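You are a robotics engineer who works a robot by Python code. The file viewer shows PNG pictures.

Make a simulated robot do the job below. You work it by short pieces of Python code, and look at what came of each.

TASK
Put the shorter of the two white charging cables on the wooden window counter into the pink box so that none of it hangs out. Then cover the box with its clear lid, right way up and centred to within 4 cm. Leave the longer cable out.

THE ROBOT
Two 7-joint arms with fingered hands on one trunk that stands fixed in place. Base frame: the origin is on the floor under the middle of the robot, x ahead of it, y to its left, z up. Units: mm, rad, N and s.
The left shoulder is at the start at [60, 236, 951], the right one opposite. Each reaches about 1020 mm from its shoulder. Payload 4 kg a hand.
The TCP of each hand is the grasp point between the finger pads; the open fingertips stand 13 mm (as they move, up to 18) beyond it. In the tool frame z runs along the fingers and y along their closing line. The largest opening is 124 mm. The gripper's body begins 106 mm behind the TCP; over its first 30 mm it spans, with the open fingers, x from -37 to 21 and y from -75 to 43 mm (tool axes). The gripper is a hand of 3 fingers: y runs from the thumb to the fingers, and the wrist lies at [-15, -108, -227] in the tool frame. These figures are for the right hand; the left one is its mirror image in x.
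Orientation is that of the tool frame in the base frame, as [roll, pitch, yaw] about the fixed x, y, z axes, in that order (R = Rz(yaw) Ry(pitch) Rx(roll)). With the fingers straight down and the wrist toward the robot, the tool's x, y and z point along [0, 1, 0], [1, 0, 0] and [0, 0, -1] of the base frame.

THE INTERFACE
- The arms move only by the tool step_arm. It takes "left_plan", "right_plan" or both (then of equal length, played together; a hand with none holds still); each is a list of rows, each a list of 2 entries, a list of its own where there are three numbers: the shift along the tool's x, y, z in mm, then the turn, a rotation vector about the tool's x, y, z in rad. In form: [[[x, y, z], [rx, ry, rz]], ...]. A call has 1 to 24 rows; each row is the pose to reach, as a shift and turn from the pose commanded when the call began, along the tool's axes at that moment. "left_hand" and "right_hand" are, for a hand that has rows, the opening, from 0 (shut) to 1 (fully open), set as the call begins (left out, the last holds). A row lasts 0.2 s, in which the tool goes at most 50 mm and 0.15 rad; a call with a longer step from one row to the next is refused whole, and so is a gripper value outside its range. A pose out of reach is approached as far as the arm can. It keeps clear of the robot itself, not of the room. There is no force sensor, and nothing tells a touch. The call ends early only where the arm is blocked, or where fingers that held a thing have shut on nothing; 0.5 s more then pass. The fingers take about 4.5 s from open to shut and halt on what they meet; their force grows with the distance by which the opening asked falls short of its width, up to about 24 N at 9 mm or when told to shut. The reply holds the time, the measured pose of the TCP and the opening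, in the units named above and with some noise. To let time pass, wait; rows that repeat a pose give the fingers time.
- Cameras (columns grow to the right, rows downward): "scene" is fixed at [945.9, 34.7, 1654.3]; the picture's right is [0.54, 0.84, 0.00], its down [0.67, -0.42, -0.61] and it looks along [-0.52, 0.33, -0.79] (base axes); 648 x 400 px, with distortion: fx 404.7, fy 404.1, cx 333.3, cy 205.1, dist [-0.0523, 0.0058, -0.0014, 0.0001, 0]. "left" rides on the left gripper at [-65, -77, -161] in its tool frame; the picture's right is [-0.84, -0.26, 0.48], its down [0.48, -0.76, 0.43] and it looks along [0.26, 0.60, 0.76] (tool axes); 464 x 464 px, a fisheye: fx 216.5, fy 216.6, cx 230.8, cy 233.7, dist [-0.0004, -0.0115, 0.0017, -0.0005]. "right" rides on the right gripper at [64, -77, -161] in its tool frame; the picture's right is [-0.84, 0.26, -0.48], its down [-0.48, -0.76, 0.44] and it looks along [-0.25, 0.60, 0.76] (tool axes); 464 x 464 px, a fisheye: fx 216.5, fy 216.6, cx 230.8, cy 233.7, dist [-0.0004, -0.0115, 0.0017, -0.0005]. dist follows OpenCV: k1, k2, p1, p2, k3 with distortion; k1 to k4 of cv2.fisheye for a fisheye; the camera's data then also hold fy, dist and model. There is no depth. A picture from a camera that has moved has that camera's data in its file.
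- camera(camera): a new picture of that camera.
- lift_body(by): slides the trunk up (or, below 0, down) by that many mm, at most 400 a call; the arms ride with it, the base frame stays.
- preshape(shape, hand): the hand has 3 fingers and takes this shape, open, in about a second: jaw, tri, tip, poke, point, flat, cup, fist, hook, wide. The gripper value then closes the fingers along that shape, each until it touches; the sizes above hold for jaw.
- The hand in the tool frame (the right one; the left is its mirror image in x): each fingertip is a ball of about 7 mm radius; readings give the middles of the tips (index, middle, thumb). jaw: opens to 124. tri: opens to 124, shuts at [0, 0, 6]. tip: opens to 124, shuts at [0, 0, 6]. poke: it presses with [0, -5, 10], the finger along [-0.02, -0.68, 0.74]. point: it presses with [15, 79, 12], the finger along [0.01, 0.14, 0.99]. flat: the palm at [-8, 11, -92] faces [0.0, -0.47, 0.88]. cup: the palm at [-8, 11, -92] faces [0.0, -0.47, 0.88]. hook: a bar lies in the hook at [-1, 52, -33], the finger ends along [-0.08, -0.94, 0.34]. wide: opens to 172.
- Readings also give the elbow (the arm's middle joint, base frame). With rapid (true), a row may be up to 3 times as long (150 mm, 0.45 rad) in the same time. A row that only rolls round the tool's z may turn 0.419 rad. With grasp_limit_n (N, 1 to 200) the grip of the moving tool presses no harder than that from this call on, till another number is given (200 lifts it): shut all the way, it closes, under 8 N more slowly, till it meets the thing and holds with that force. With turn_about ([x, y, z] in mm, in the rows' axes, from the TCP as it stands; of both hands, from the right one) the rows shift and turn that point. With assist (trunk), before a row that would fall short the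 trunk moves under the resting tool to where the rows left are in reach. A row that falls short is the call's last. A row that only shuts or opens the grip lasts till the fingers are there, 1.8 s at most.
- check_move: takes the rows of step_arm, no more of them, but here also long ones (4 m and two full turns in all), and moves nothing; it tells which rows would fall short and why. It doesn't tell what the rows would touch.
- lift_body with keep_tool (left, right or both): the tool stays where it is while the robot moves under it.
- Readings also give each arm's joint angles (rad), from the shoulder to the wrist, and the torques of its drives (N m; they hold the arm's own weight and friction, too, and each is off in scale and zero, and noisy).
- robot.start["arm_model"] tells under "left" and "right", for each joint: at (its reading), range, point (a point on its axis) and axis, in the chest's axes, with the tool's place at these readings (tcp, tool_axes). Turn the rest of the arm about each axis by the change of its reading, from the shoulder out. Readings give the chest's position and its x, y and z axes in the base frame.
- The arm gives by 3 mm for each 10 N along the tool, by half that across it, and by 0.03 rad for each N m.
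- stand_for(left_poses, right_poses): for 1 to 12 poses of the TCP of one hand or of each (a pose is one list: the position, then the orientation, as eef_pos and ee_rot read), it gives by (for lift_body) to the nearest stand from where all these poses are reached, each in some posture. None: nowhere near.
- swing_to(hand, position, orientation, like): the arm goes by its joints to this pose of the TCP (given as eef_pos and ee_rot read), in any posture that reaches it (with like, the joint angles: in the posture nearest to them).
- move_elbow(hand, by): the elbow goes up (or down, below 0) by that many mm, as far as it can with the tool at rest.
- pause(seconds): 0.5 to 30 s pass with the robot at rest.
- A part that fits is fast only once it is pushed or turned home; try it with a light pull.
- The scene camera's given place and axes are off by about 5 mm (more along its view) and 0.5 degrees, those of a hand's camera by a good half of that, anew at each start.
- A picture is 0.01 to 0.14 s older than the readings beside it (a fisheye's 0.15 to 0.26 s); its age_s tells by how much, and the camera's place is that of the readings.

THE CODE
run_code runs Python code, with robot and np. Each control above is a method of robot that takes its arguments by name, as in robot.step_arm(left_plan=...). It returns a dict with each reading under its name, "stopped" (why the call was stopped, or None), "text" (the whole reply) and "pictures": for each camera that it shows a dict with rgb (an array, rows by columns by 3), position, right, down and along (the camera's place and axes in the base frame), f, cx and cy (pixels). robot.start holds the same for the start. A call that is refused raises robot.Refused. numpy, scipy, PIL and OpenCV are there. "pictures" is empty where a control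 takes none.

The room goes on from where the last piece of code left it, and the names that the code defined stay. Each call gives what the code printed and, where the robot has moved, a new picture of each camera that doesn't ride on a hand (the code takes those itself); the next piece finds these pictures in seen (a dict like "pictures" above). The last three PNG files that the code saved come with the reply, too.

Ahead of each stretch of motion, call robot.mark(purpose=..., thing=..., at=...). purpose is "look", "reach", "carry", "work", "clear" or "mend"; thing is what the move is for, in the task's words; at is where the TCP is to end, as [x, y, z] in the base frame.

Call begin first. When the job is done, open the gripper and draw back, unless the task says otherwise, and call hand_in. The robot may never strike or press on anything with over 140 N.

Request:
begin()

```text
The code runs in /workdir/runs/start0.
clock: 0.0
left_eef_pos: [480.9, 538.0, 1126.8]
left_ee_rot: [-3.14, 0.001, 1.57]
left_grip_width: 123.7
left_shape: jaw
left_fingertips: [[-7.6, 69.2, 5.3], [9.0, 68.7, 5.5], [-0.2, -68.5, 2.1]]
left_joint angles: [0.346, -0.131, -0.103, 1.567, 0.005, 0.981, -0.572]
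left_joint torques: [-2.8, -10.98, 3.5, -9.56, 0.38, -0.63, 0.03]
left_elbow: [46.4, 369.3, 1326.5]
right_eef_pos: [580.6, 31.7, 1107.6]
right_ee_rot: [-3.139, 0.001, 1.571]
right_grip_width: 123.7
right_shape: jaw
right_fingertips: [[8.1, 69.3, 4.8], [-8.2, 69.0, 4.7], [0.5, -69.8, 1.7]]
right_joint angles: [-0.934, 0.398, -0.279, 1.501, -0.642, 1.007, 0.857]
right_joint torques: [-4.27, -14.41, 1.19, -10.18, -0.41, -0.43, 0.09]
right_elbow: [180.9, -220.0, 1332.1]
trunk travel left (down, up): [-314.0, 276.0]
chest position: [1.7, 0.5, 950.8]
chest axes: [[1.0, 0.0004, -0.0012], [-0.0004, 1.0, -0.0011], [0.0012, 0.0011, 1.0]]
at 0 s; pictures: scene
```

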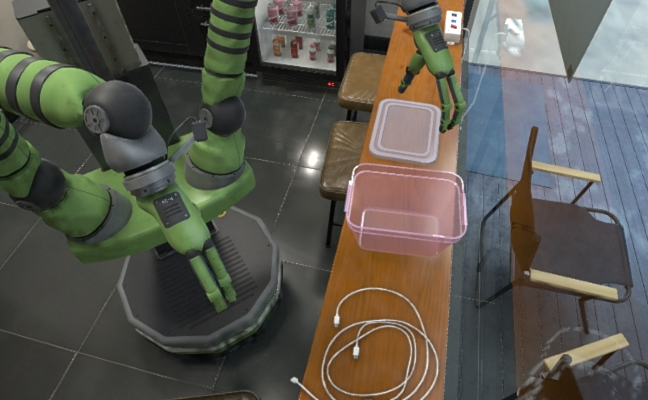

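```python
from PIL import Image
import cv2
print(robot.start.keys())
P={}
for c in ['scene','left','right']:
    r=robot.camera(camera=c)
    p=r['pictures'][c]; P[c]=p
    print(c,{k:v for k,v in p.items() if k!='rgb'})
    im=Image.fromarray(p['rgb']); im=im.resize((im.width*2,im.height*2),Image.LANCZOS); im.save(c+'.png')
print(robot.start['arm_model'])
```

```text
dict_keys(['stopped', 'text', 'clock', 'left_eef_pos', 'left_ee_rot', 'left_grip_width', 'left_shape', 'left_fingertips', 'left_joint angles', 'left_joint torques', 'left_elbow', 'right_eef_pos', 'right_ee_rot', 'right_grip_width', 'right_shape', 'right_fingertips', 'right_joint angles', 'right_joint torques', 'right_elbow', 'trunk travel left (down, up)', 'chest position', 'chest axes', 'pictures', 'arm_model'])
scene {'position': array([ 945.9,   34.7, 1654.3]), 'right': array([0.537 , 0.8436, 0.    ]), 'down': array([ 0.666 , -0.4239, -0.6138]), 'along': array([-0.5178,  0.3296, -0.7895]), 'f': 404.7, 'cx': 333.3, 'cy': 205.1, 'fy': 404.1, 'dist': array([-0.0523,  0.0058, -0.0014,  0.0001,  0.    ]), 'model': 'radial', 'age_s': 0.117}
left {'position': array([ 404.7,  472.2, 1286.6]), 'right': array([-0.2551, -0.8385, -0.4814]), 'down': array([-0.7615,  0.4811, -0.4345]), 'along': array([ 0.5958,  0.2558, -0.7612]), 'f': 216.5, 'cx': 230.8, 'cy': 233.7, 'fy': 216.6, 'dist': array([-0.0004, -0.0115,  0.0017, -0.0005]), 'model': 'fisheye', 'age_s': 0.207}
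right {'position': array([ 503.9,   97.4, 1269.6]), 'right': array([ 0.2573, -0.8379,  0.4813]), 'down': array([-0.7602, -0.483 , -0.4345]), 'along': array([ 0.5966, -0.2541, -0.7613]), 'f': 216.5, 'cx': 230.8, 'cy': 233.7, 'fy': 216.6, 'dist': array([-0.0004, -0.0115,  0.0017, -0.0005]), 'model': 'fisheye', 'age_s': 0.209}
{'left': {'at': [0.34558, -0.13038, -0.1035, 1.56731, 0.00454, 0.98157, -0.57229], 'range': [[-2.25147, 2.25147], [-1.46608, 2.05949], [-2.56563, 2.56563], [0.03491, 2.56563], [-2.86234, 2.86234], [-2.00713, 2.00713], [-3.00197, 3.00197]], 'point': [[59.0, 175.7, -161.1], [58.8, 234.6, 0.6], [44.1, 270.1, 113.5], [44.8, 370.6, 376.0], [145.9, 435.7, 410.6], [371.4, 549.5, 405.2], [413.6, 549.6, 349.3]], 'axis': [[-0.0011, 0.3419, 0.9397], [-0.3384, 0.8842, -0.3221], [0.1234, -0.2976, -0.9467], [-0.433, 0.8422, -0.3212], [-0.8925, -0.4506, 0.0215], [-0.4324, 0.8409, -0.3255], [-0.6029, -0.0012, 0.7978]], 'slides': [False, False, False, False, False, False, False], 'tcp': [479.2, 534.7, 178.6], 'tool_axes': [[-0.0004, 1.0, 0.0012], [1.0, 0.0004, 0.0013], [0.0013, 0.0012, -1.0]]}, 'right': {'at': [-0.93358, 0.39724, -0.27978, 1.50098, -0.64176, 1.0074, 0.85661], 'range': [[-2.25147, 2.25147], [-1.46608, 2.05949], [-2.56563, 2.56563], [0.03491, 2.56563], [-2.86234, 2.86234], [-2.00713, 2.00713], [-3.00197, 3.00197]], 'point': [[59.0, -177.4, -161.5], [58.8, -236.6, 0.1], [86.1, -239.6, 116.2], [179.3, -221.4, 380.7], [277.0, -148.2, 408.4], [469.8, 13.3, 385.3], [512.0, 13.3, 329.5]], 'axis': [[0.0011, 0.3439, -0.939], [-0.804, 0.5587, 0.2036], [0.229, -0.0252, 0.9731], [-0.6212, 0.7659, 0.166], [0.7636, 0.6392, -0.0914], [-0.603, 0.6554, -0.4548], [0.603, 0.0012, -0.7978]], 'slides': [False, False, False, False, False, False, False], 'tcp': [577.7, 28.7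, 158.8], 'tool_axes': [[-0.0003, 1.0, 0.0012], [1.0, 0.0003, 0.0014], [0.0014, 0.0012, -1.0]]}}
at 0 s; pictures: scene.png, left.png, right.png
```

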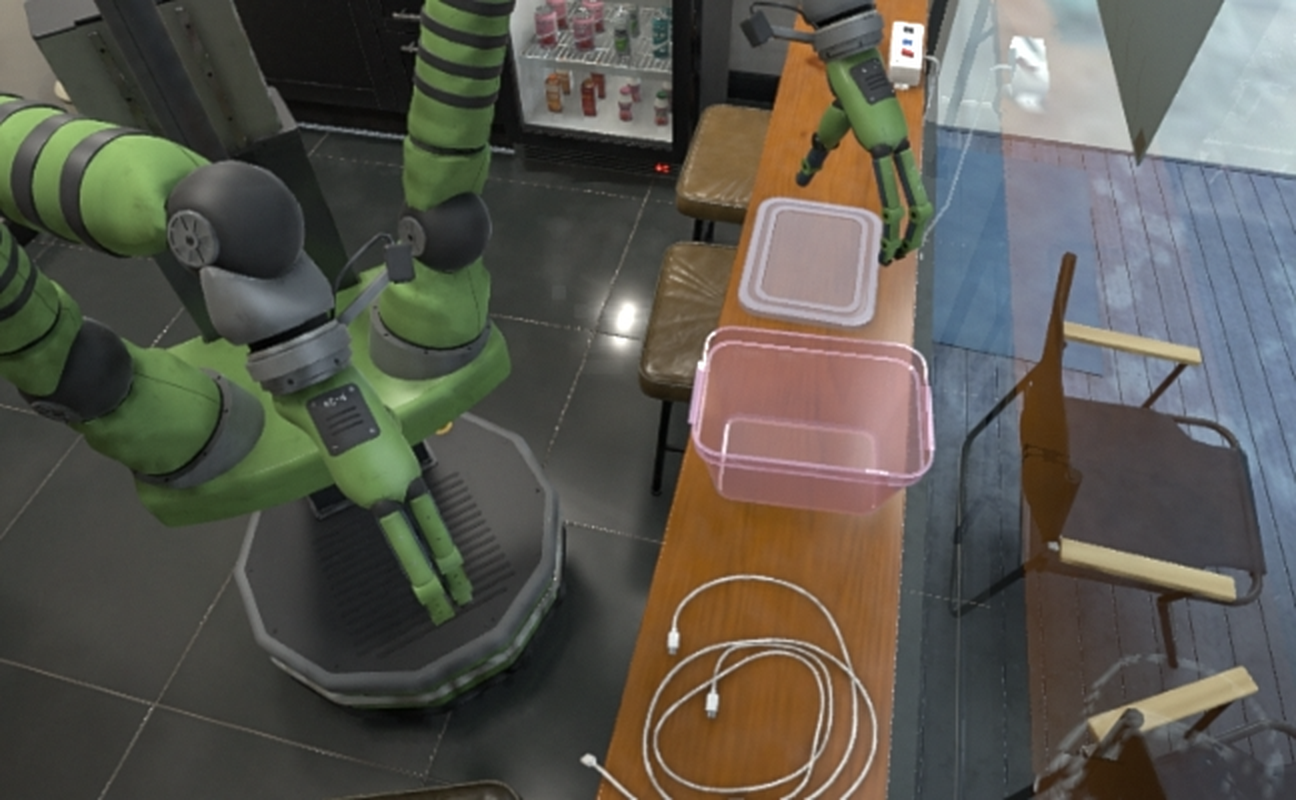

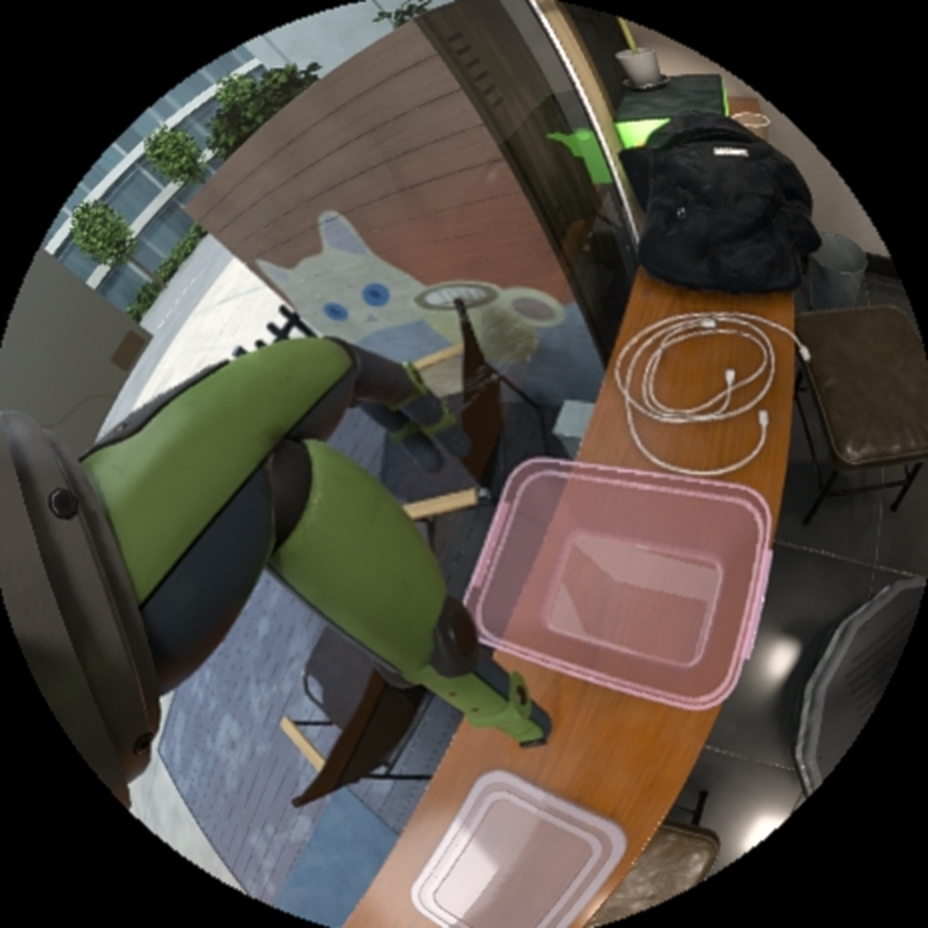

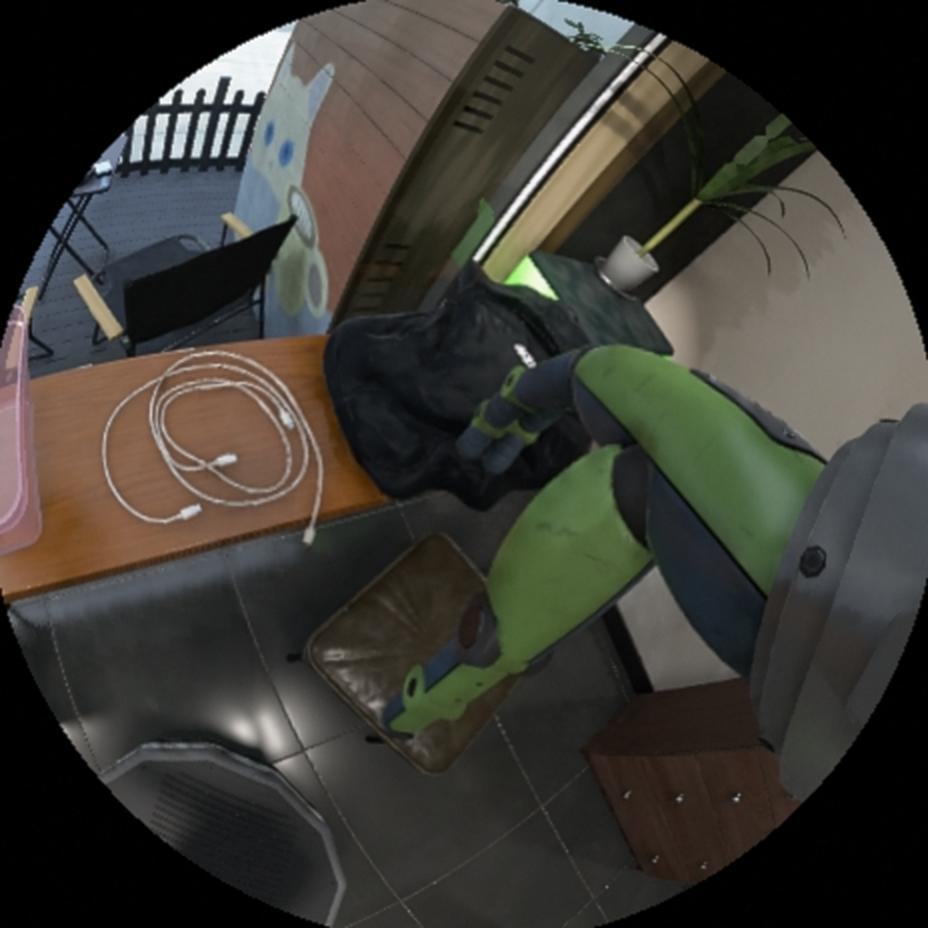

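```python
from scipy.spatial.transform import Rotation as Rot
def K_(p): return np.array([[p['f'],0,p['cx']],[0,p['fy'],p['cy']],[0,0,1.]])
def Rc(p): return np.array([p['right'],p['down'],p['along']])
def ray(p,uv):
    uv=np.array(uv,float).reshape(-1,1,2)
    if p['model']=='fisheye': n=cv2.fisheye.undistortPoints(uv,K_(p),np.array(p['dist'],float))
    else: n=cv2.undistortPoints(uv,K_(p),np.array(p['dist'],float))
    n=n.reshape(-1,2); d=np.c_[n,np.ones(len(n))]@Rc(p)
    return d/np.linalg.norm(d,axis=1,keepdims=True)
def proj(p,X):
    X=np.array(X,float).reshape(-1,3); c=(X-p['position'])@Rc(p).T
    D=np.array(p['dist'],float)
    if p['model']=='fisheye':
        r=np.hypot(c[:,0],c[:,1]); th=np.arctan2(r,c[:,2]); td=th*(1+D[0]*th**2+D[1]*th**4+D[2]*th**6+D[3]*th**8)
        s=td/np.maximum(r,1e-9); x=c[:,0]*s;y=c[:,1]*s
    else:
        a=c[:,0]/c[:,2];b=c[:,1]/c[:,2];r2=a*a+b*b;k=1+D[0]*r2+D[1]*r2**2+D[4]*r2**3
        x=a*k+2*D[2]*a*b+D[3]*(r2+2*a*a);y=b*k+D[2]*(r2+2*b*b)+2*D[3]*a*b
    return np.c_[p['f']*x+p['cx'],p['fy']*y+p['cy']]
def onz(p,uv,z):
    d=ray(p,uv); t=(z-p['position'][2])/d[:,2]; return p['position']+d*t[:,None]
def tri(obs):
    A=np.zeros((3,3));b=np.zeros(3)
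    L=[]
    for p,uv in obs:
        d=ray(p,uv)[0];M=np.eye(3)-np.outer(d,d);A+=M;b+=M@p['position'];L.append((M,p['position']))
    X=np.linalg.solve(A,b); return X,[round(float(np.linalg.norm(M@(X-o))),1) for M,o in L]
def avgpic(c,n=8):
    ps=[robot.camera(camera=c)['pictures'][c] for i in range(n)]
    p=dict(ps[0]); p['rgb']=np.clip(np.mean([q['rgb'].astype(float) for q in ps],0),0,255).astype(np.uint8)
    for k in ['position','right','down','along']: p[k]=np.mean([q[k] for q in ps],0)
    return p
def crop(p,u0,v0,u1,v1,s,name,grid=True):
    im=cv2.resize(p['rgb'][v0:v1,u0:u1],None,fx=s,fy=s,interpolation=cv2.INTER_CUBIC).copy()
    if grid:
        st=10 if (u1-u0)<200 else 20
        for u in range((u0//st+1)*st,u1,st):
            x=int((u-u0+.5)*s);cv2.line(im,(x,0),(x,8),(255,255,0),1);cv2.putText(im,str(u),(x-12,20),0,.35,(255,255,0),1)
        for v in range((v0//st+1)*st,v1,st):
            y=int((v-v0+.5)*s);cv2.line(im,(0,y),(8,y),(255,255,0),1);cv2.putText(im,str(v),(10,y+4),0,.35,(255,255,0),1)
    Image.fromarray(im).save(name)
P0={c:avgpic(c) for c in ['scene','left','right']}
S,L,R=P0['scene'],P0['left'],P0['right']
print(tri([(S,(336.3,320.5)),(L,(381.5,208.5)),(R,(95,255.5))]))
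print(tri([(S,(355.8,352)),(L,(364.5,188)),(R,(112.5,229.5))]))
print(tri([(S,(294,380)),(L,(402,176)),(R,(154.5,267))]))
crop(S,280,270,460,400,7,'a.png');crop(L,295,140,415,250,9,'b.png');crop(R,40,165,180,285,8,'c.png')
```

```text
(array([642.78566954, 228.96028481, 758.9484418 ]), [5.9, 7.1, 1.5])
(array([726.70667525, 227.1355289 , 756.36442441]), [5.1, 6.6, 1.6])
(array([701.30515577,  84.74943919, 740.42676185]), [4.6, 6.0, 1.6])
at 0 s; pictures: a.png, b.png, c.png
```

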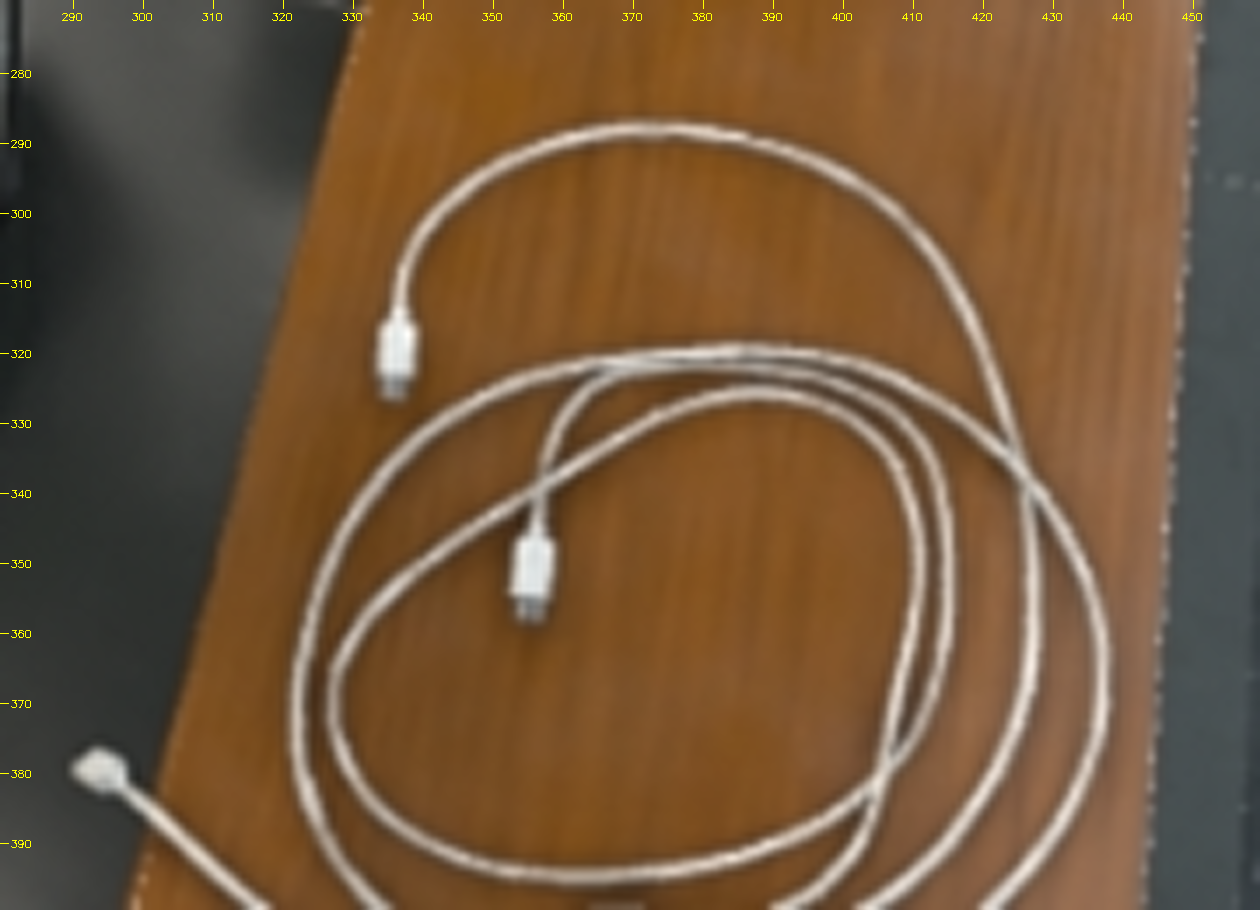

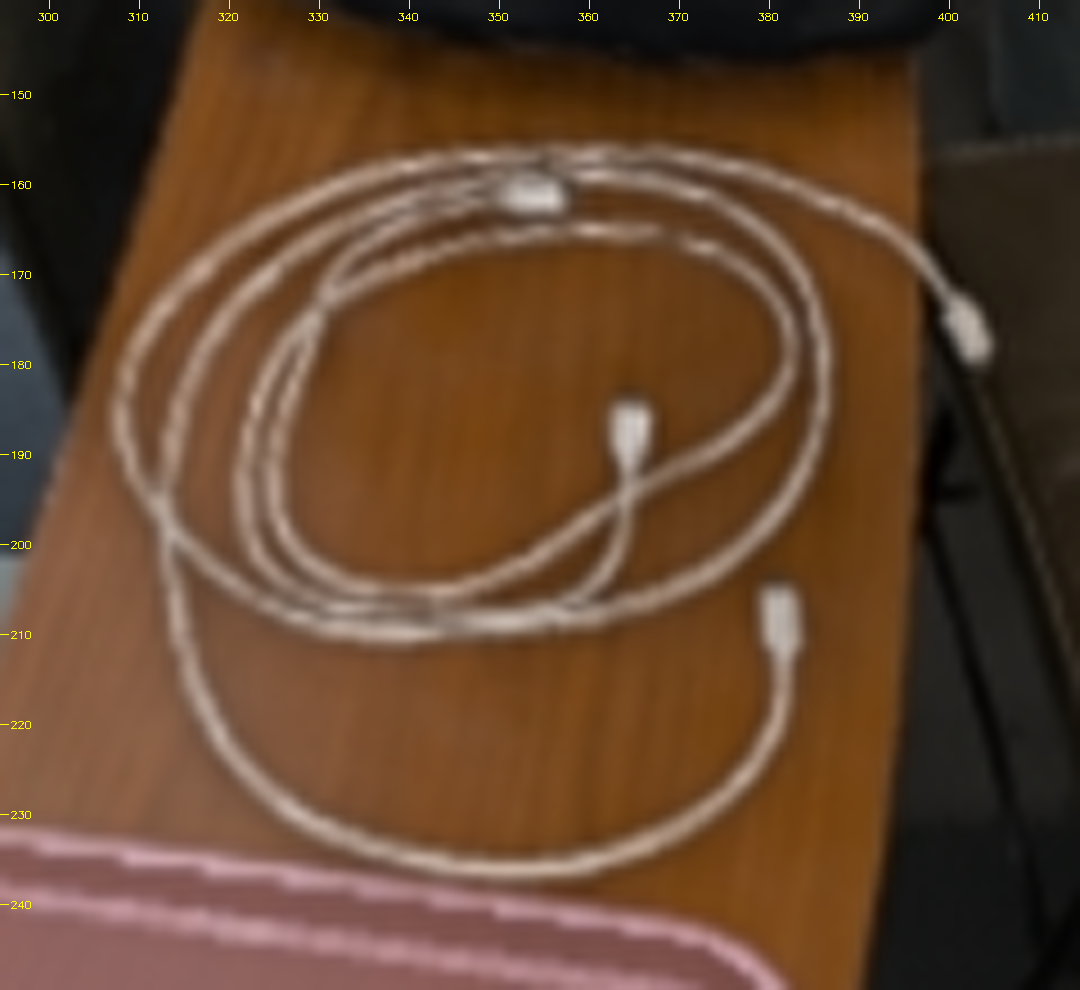

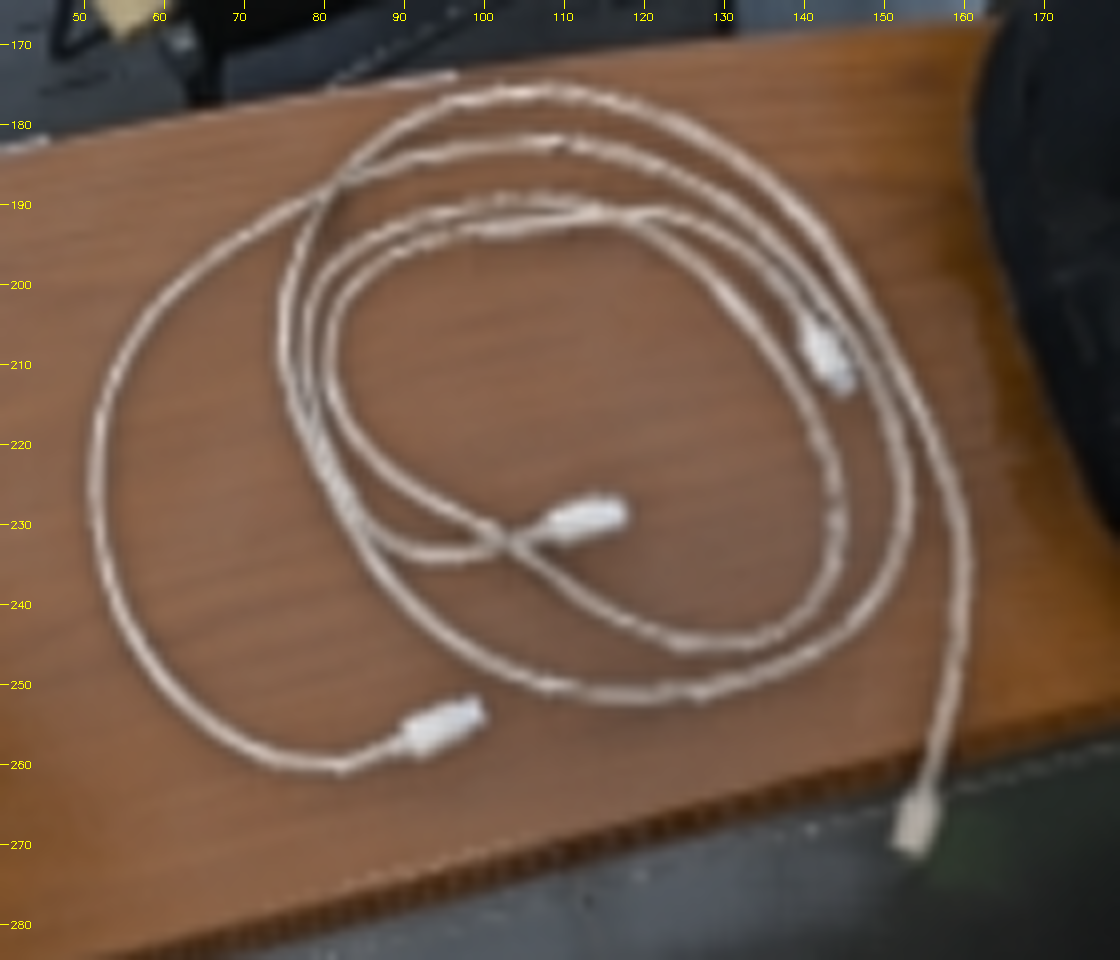

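```python
def ortho(p,z,x0,x1,y0,y1,s=3,name=None,step=50):
    # picture: right = -y, up = +x
    ys=np.arange(y1,y0,-1/s);xs=np.arange(x1,x0,-1/s)
    YY,XX=np.meshgrid(ys,xs)
    uv=proj(p,np.c_[XX.ravel(),YY.ravel(),np.full(XX.size,z)]).astype(np.float32)
    im=cv2.remap(p['rgb'],uv[:,0].reshape(XX.shape),uv[:,1].reshape(XX.shape),cv2.INTER_CUBIC).copy()
    for x in range(int(np.ceil(x0/step))*step,int(x1),step):
        for y in range(int(np.ceil(y0/step))*step,int(y1),step):
            cv2.drawMarker(im,(int((y1-y)*s),int((x1-x)*s)),(0,255,255),cv2.MARKER_CROSS,6,1)
        cv2.putText(im,'x%d'%x,(2,int((x1-x)*s)+4),0,.4,(255,255,0),1)
    for y in range(int(np.ceil(y0/step))*step,int(y1),step): cv2.putText(im,'y%d'%y,(int((y1-y)*s)-12,12),0,.4,(255,255,0),1)
    if name: Image.fromarray(im).save(name)
    return im
ortho(S,755,560,940,40,440,2.5,'a.png');ortho(R,755,560,940,40,440,2.5,'b.png');ortho(L,755,560,940,40,440,2.5,'c.png');
```

```text
at 0 s; pictures: a.png, b.png, c.png
```

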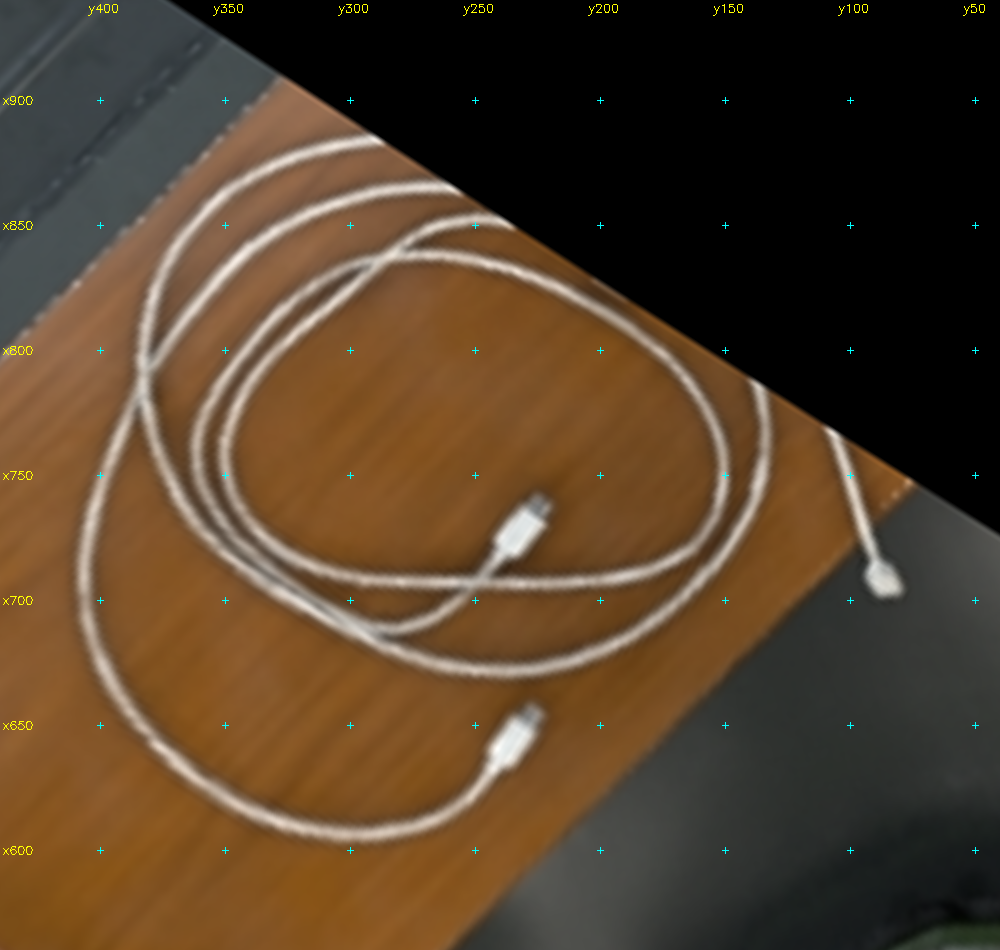

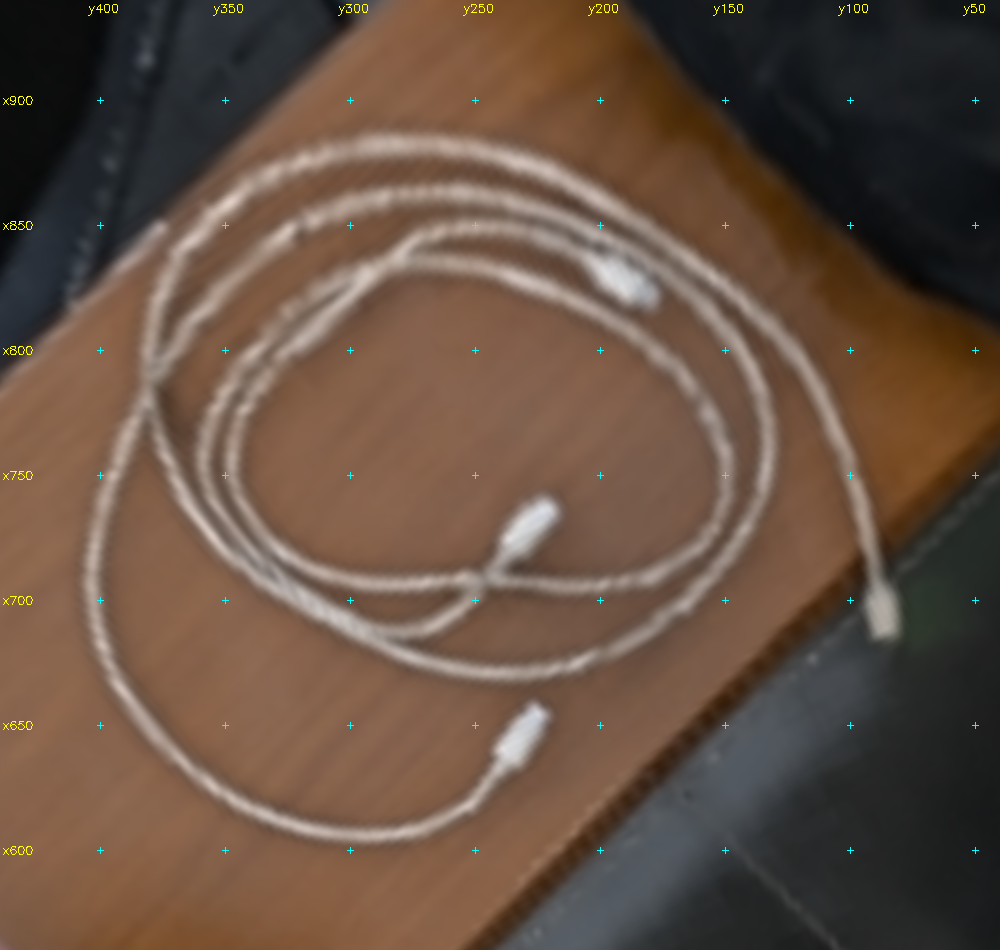

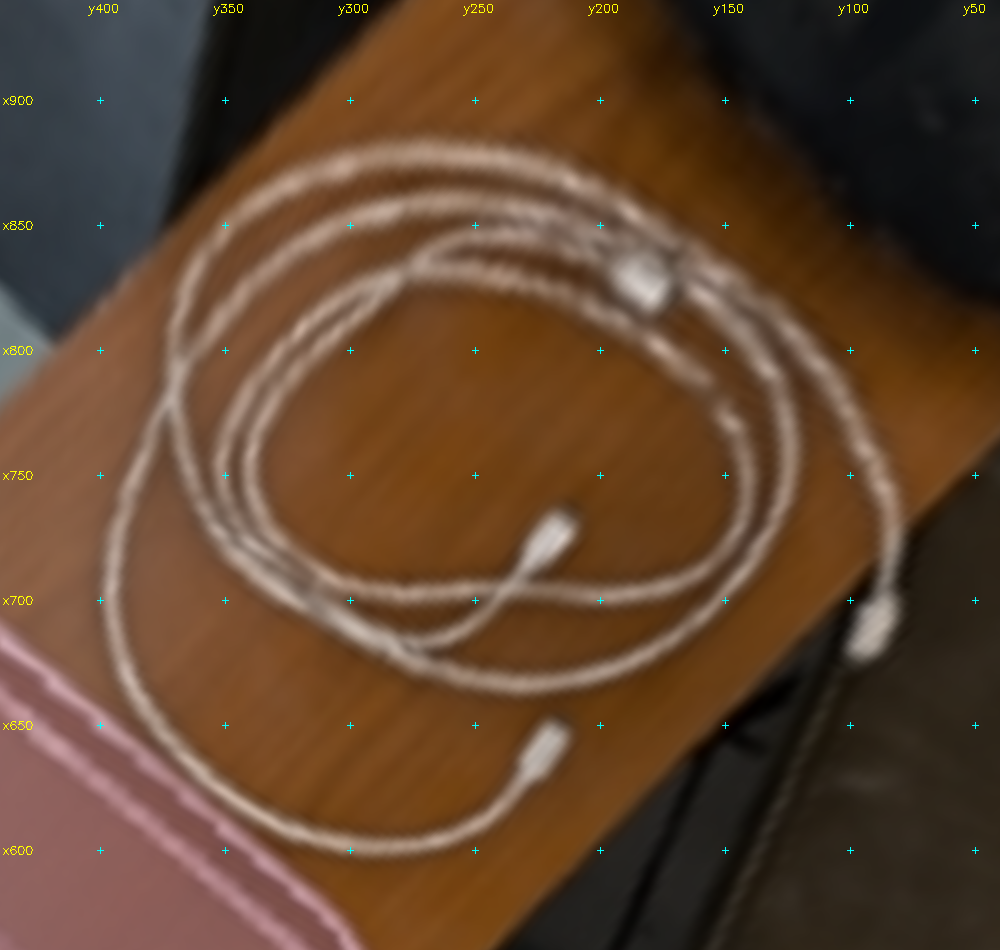

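```python
crop(S,335,85,480,270,6,'a.png');crop(L,220,220,400,370,6,'b.png');crop(L,190,370,330,464,8,'c.png')
```

```text
at 0 s; pictures: a.png, b.png, c.png
```

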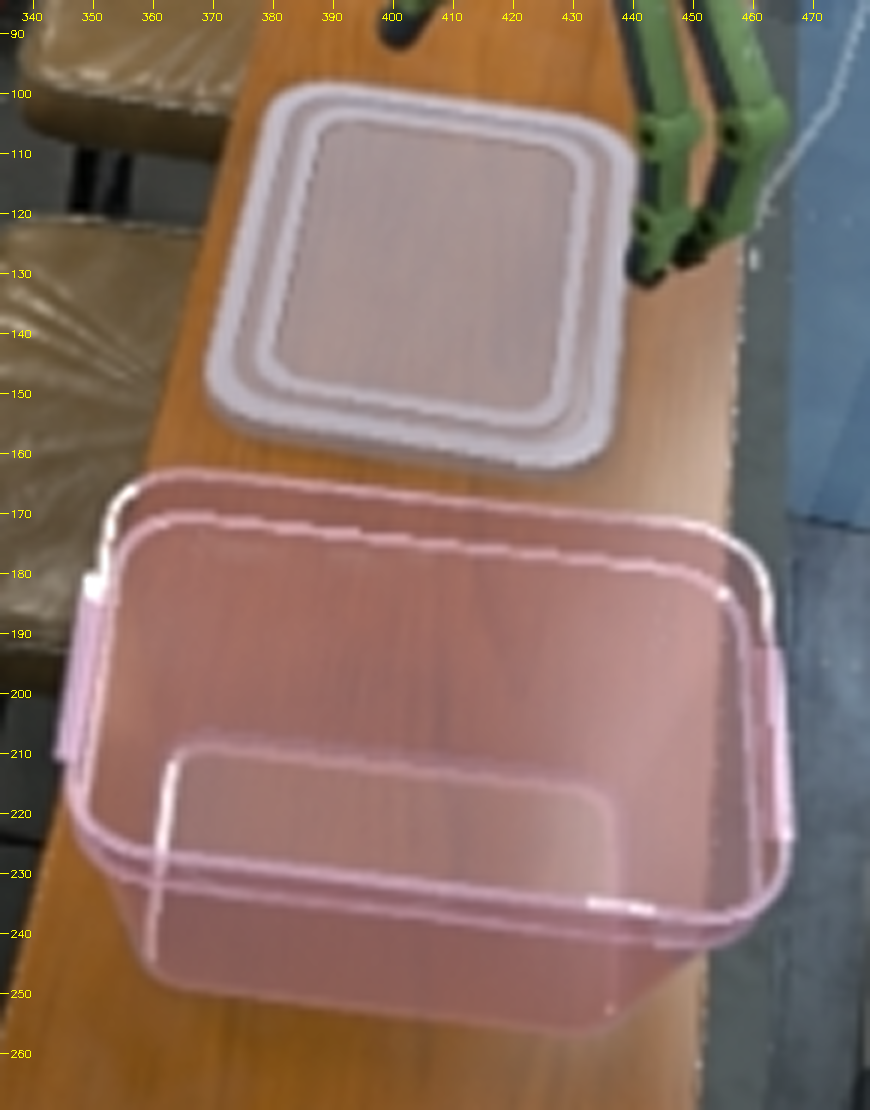

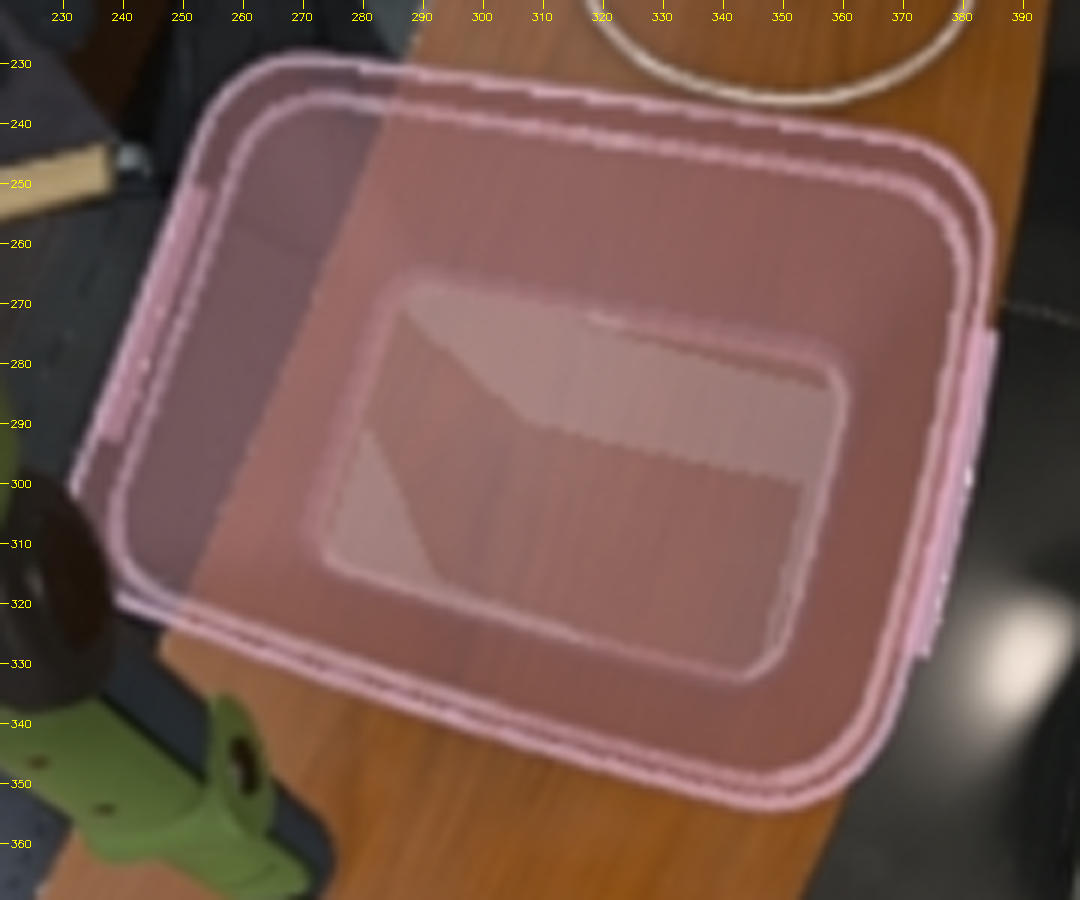

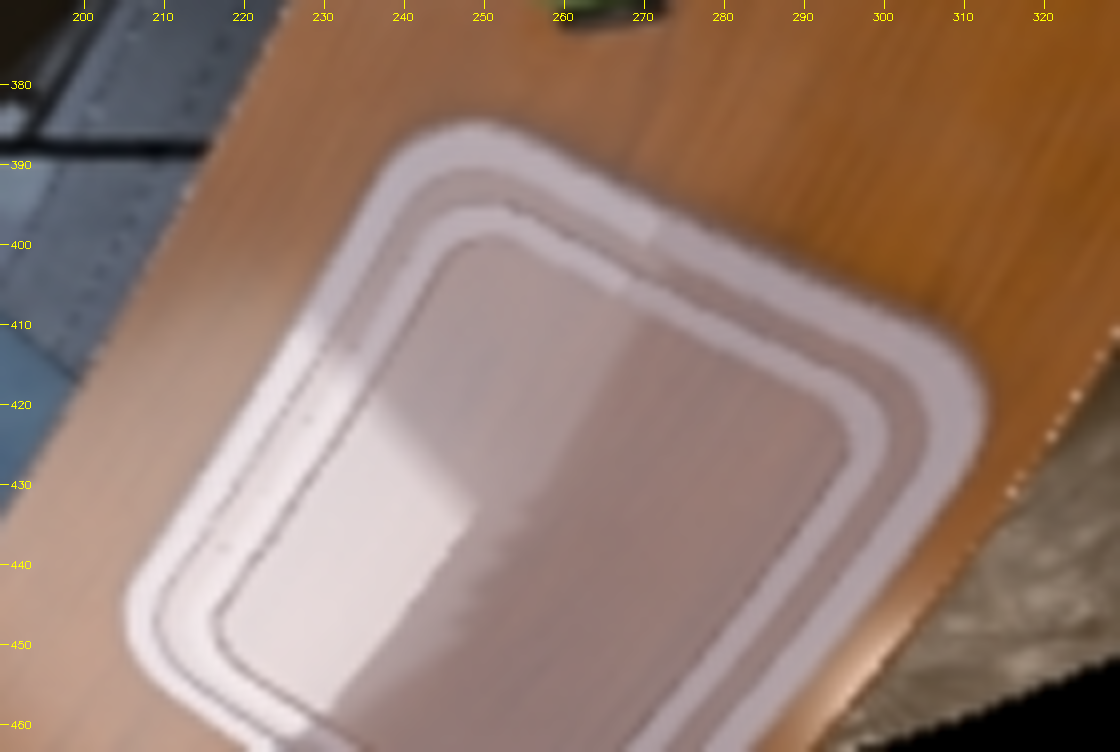

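```python
# latch ends
for a,b in [((349.5,181),(373.5,329)),((345,211),(384.7,274.5)),((463,192.5),(238,293)),((465.5,224),(253,250.5))]:
    print(tri([(S,a),(L,b)]))
# bottom corners
for a,b in [((364.5,210),(348,331)),((360.5,247),(359,281)),((435.5,217),(274,313.5)),((434.5,255.5),(286,267))]:
    print('bot',tri([(S,a),(L,b)]))
a=ortho(S,915,300,700,330,720,1.6);b=ortho(L,915,300,700,330,720,1.6)
Image.fromarray(np.hstack([a,b])).save('a.png')
a=ortho(S,765,0,420,560,960,1.6);b=ortho(L,765,0,420,560,960,1.6)
Image.fromarray(np.hstack([a,b])).save('b.png')
a=ortho(S,755,-100,1000,0,1200,.6,step=100);b=ortho(L,755,-100,1000,0,1200,.6,step=100)
Image.fromarray(np.hstack([a,b])).save('c.png')
```

```text
(array([394.73850099, 425.68323537, 887.84667754]), [7.1, 7.1])
(array([469.15630222, 363.256739  , 889.5699923 ]), [6.7, 6.7])
(array([577.48360993, 643.45139852, 880.08307833]), [7.6, 7.6])
(array([652.61989813, 577.83367179, 884.46539475]), [7.8, 7.8])
bot (array([415.65811927, 465.3852925 , 760.84394238]), [8.0, 8.0])
bot (array([508.61459163, 389.59282831, 758.09889878]), [6.2, 6.2])
bot (array([536.77053608, 619.67910892, 748.73384764]), [9.8, 9.8])
bot (array([633.74624574, 537.57005801, 755.19840476]), [3.9, 3.9])
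at 0 s; pictures: a.png, b.png, c.png
```

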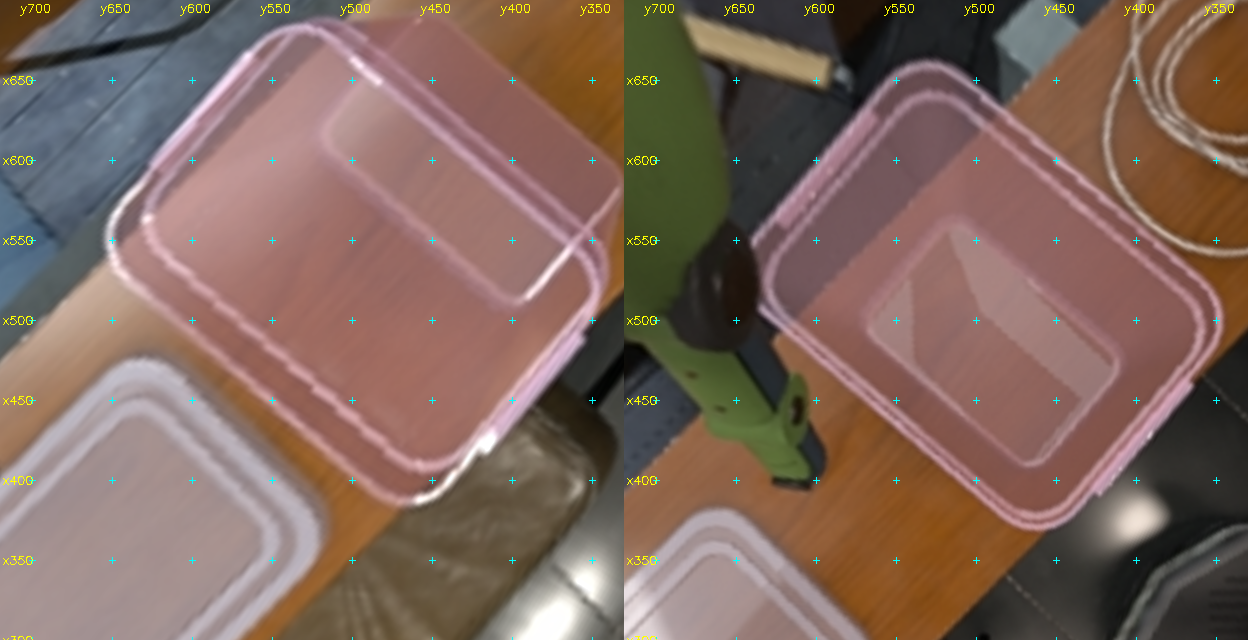

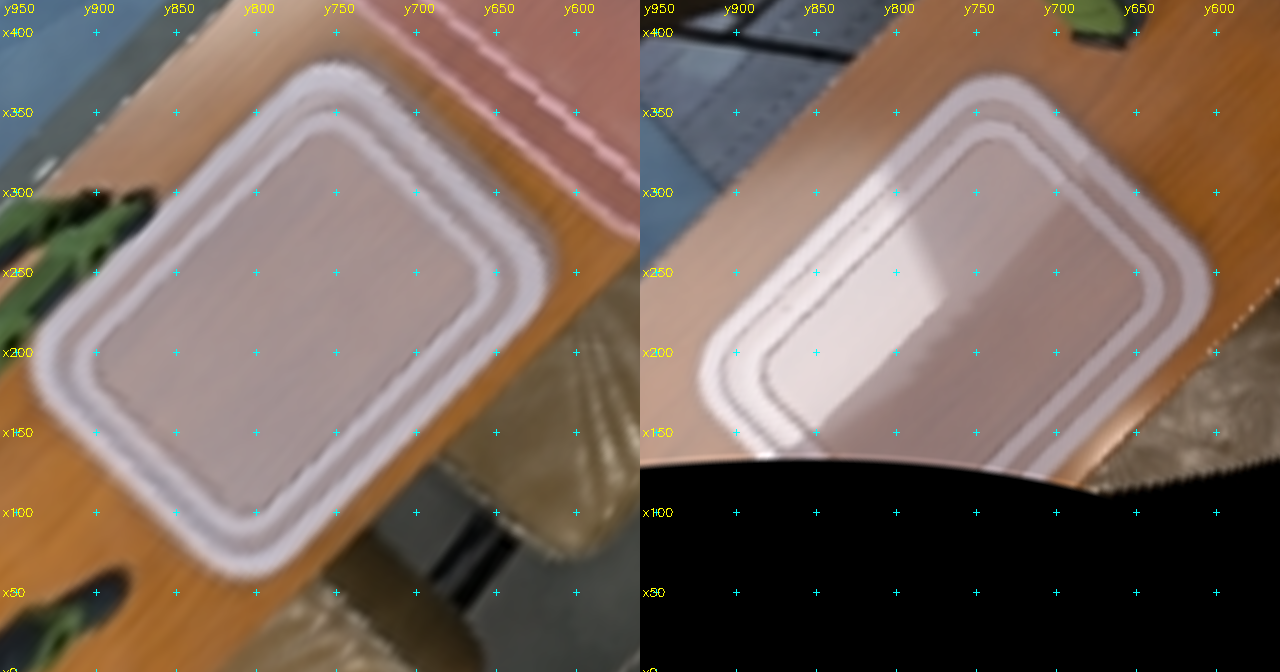

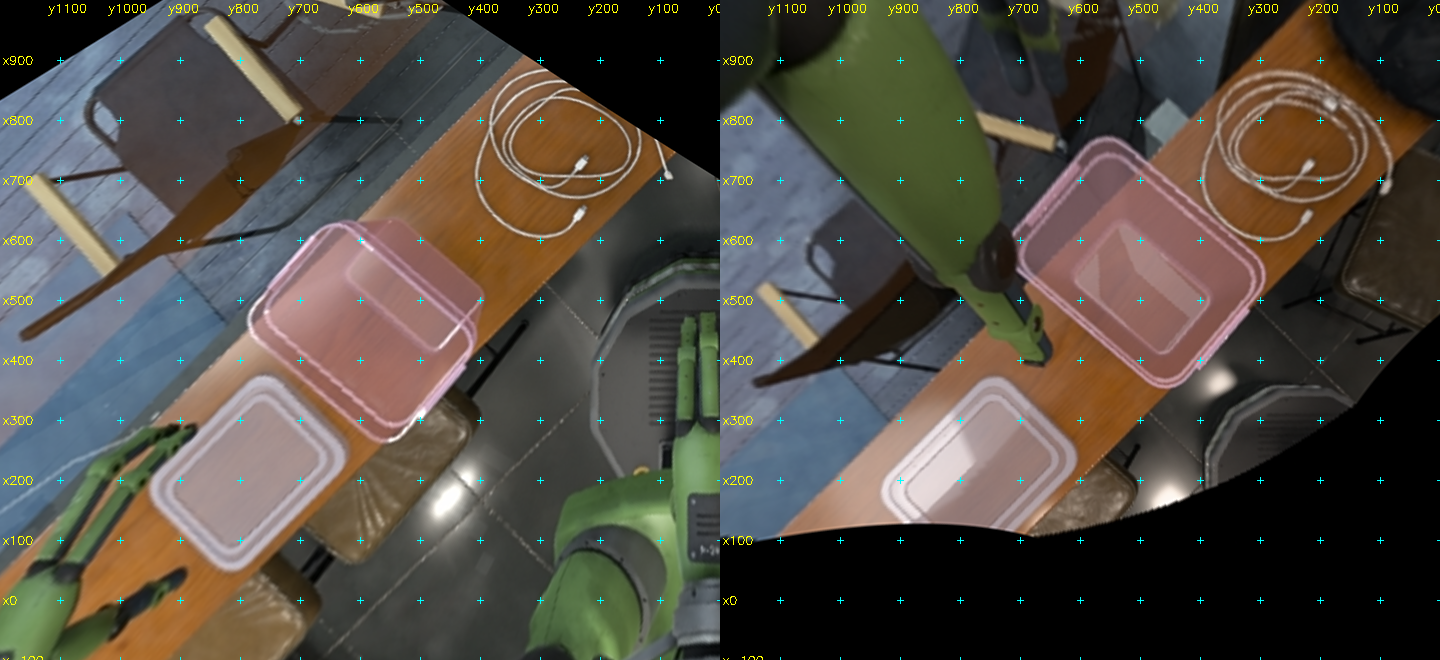

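```python
s2=2**.5
def uvz(X): X=np.array(X,float).reshape(-1,3); return np.c_[(X[:,0]+X[:,1])/s2,(X[:,1]-X[:,0])/s2,X[:,2]]
def xyz(u,v,z): return np.array([(u-v)/s2,(u+v)/s2,z],float)
np.set_printoptions(precision=2,suppress=True,linewidth=160)
print('near edge',uvz(onz(S,[(331,272),(298.5,398),(359,160),(376,90),(391,35)],753)))
print('far edge',uvz(onz(S,[(450.5,272),(443,398),(457,155),(459.5,80),(463,20)],753)))
print('floor line',uvz(onz(S,[(466.5,140),(466,170),(462,290),(462,390),(467,90)],0)))
print('near edge R',uvz(onz(R,[(60,283),(160,256)],753)),'far',uvz(onz(R,[(45,182),(160,167)],753)))
print('near edge L',uvz(onz(L,[(396,150),(391,240),(354,368),(316,431)],753)),'far',uvz(onz(L,[(316,142),(298,195),(270,275),(225,371),(200,416)],753)))
crop(S,430,0,648,400,3,'a.png');crop(R,100,0,380,260,4,'b.png');crop(L,150,150,300,390,4,'c.png')
```

```text
near edge [[ 581.92 -168.95  753.  ]
 [ 581.18 -472.62  753.  ]
 [ 580.67  229.54  753.  ]
 [ 578.01  592.24  753.  ]
 [ 582.1   987.3   753.  ]]
far edge [[ 875.24 -104.79  753.  ]
 [ 875.1  -408.72  753.  ]
 [ 877.39  318.49  753.  ]
 [ 875.32  724.42  753.  ]
 [ 880.94 1192.11  753.  ]]
floor line [[1083.15 1263.49    0.  ]
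 [1084.32 1014.28    0.  ]
 [1082.31  264.65    0.  ]
 [1097.37 -167.37    0.  ]
 [1079.69 1764.06    0.  ]]
near edge R [[ 575.6  -189.74  753.  ]
 [ 578.15 -455.85  753.  ]] far [[ 871.16 -171.99  753.  ]
 [ 869.81 -546.45  753.  ]]
near edge L [[ 570.51 -536.34  753.  ]
 [ 569.74 -209.45  753.  ]
 [ 565.01  110.7   753.  ]
 [ 568.1   290.75  753.  ]] far [[ 865.53 -539.46  753.  ]
 [ 867.83 -295.8   753.  ]
 [ 859.76  -35.21  753.  ]
 [ 860.26  257.95  753.  ]
 [ 860.6   433.98  753.  ]]
at 0 s; pictures: a.png, b.png, c.png
```

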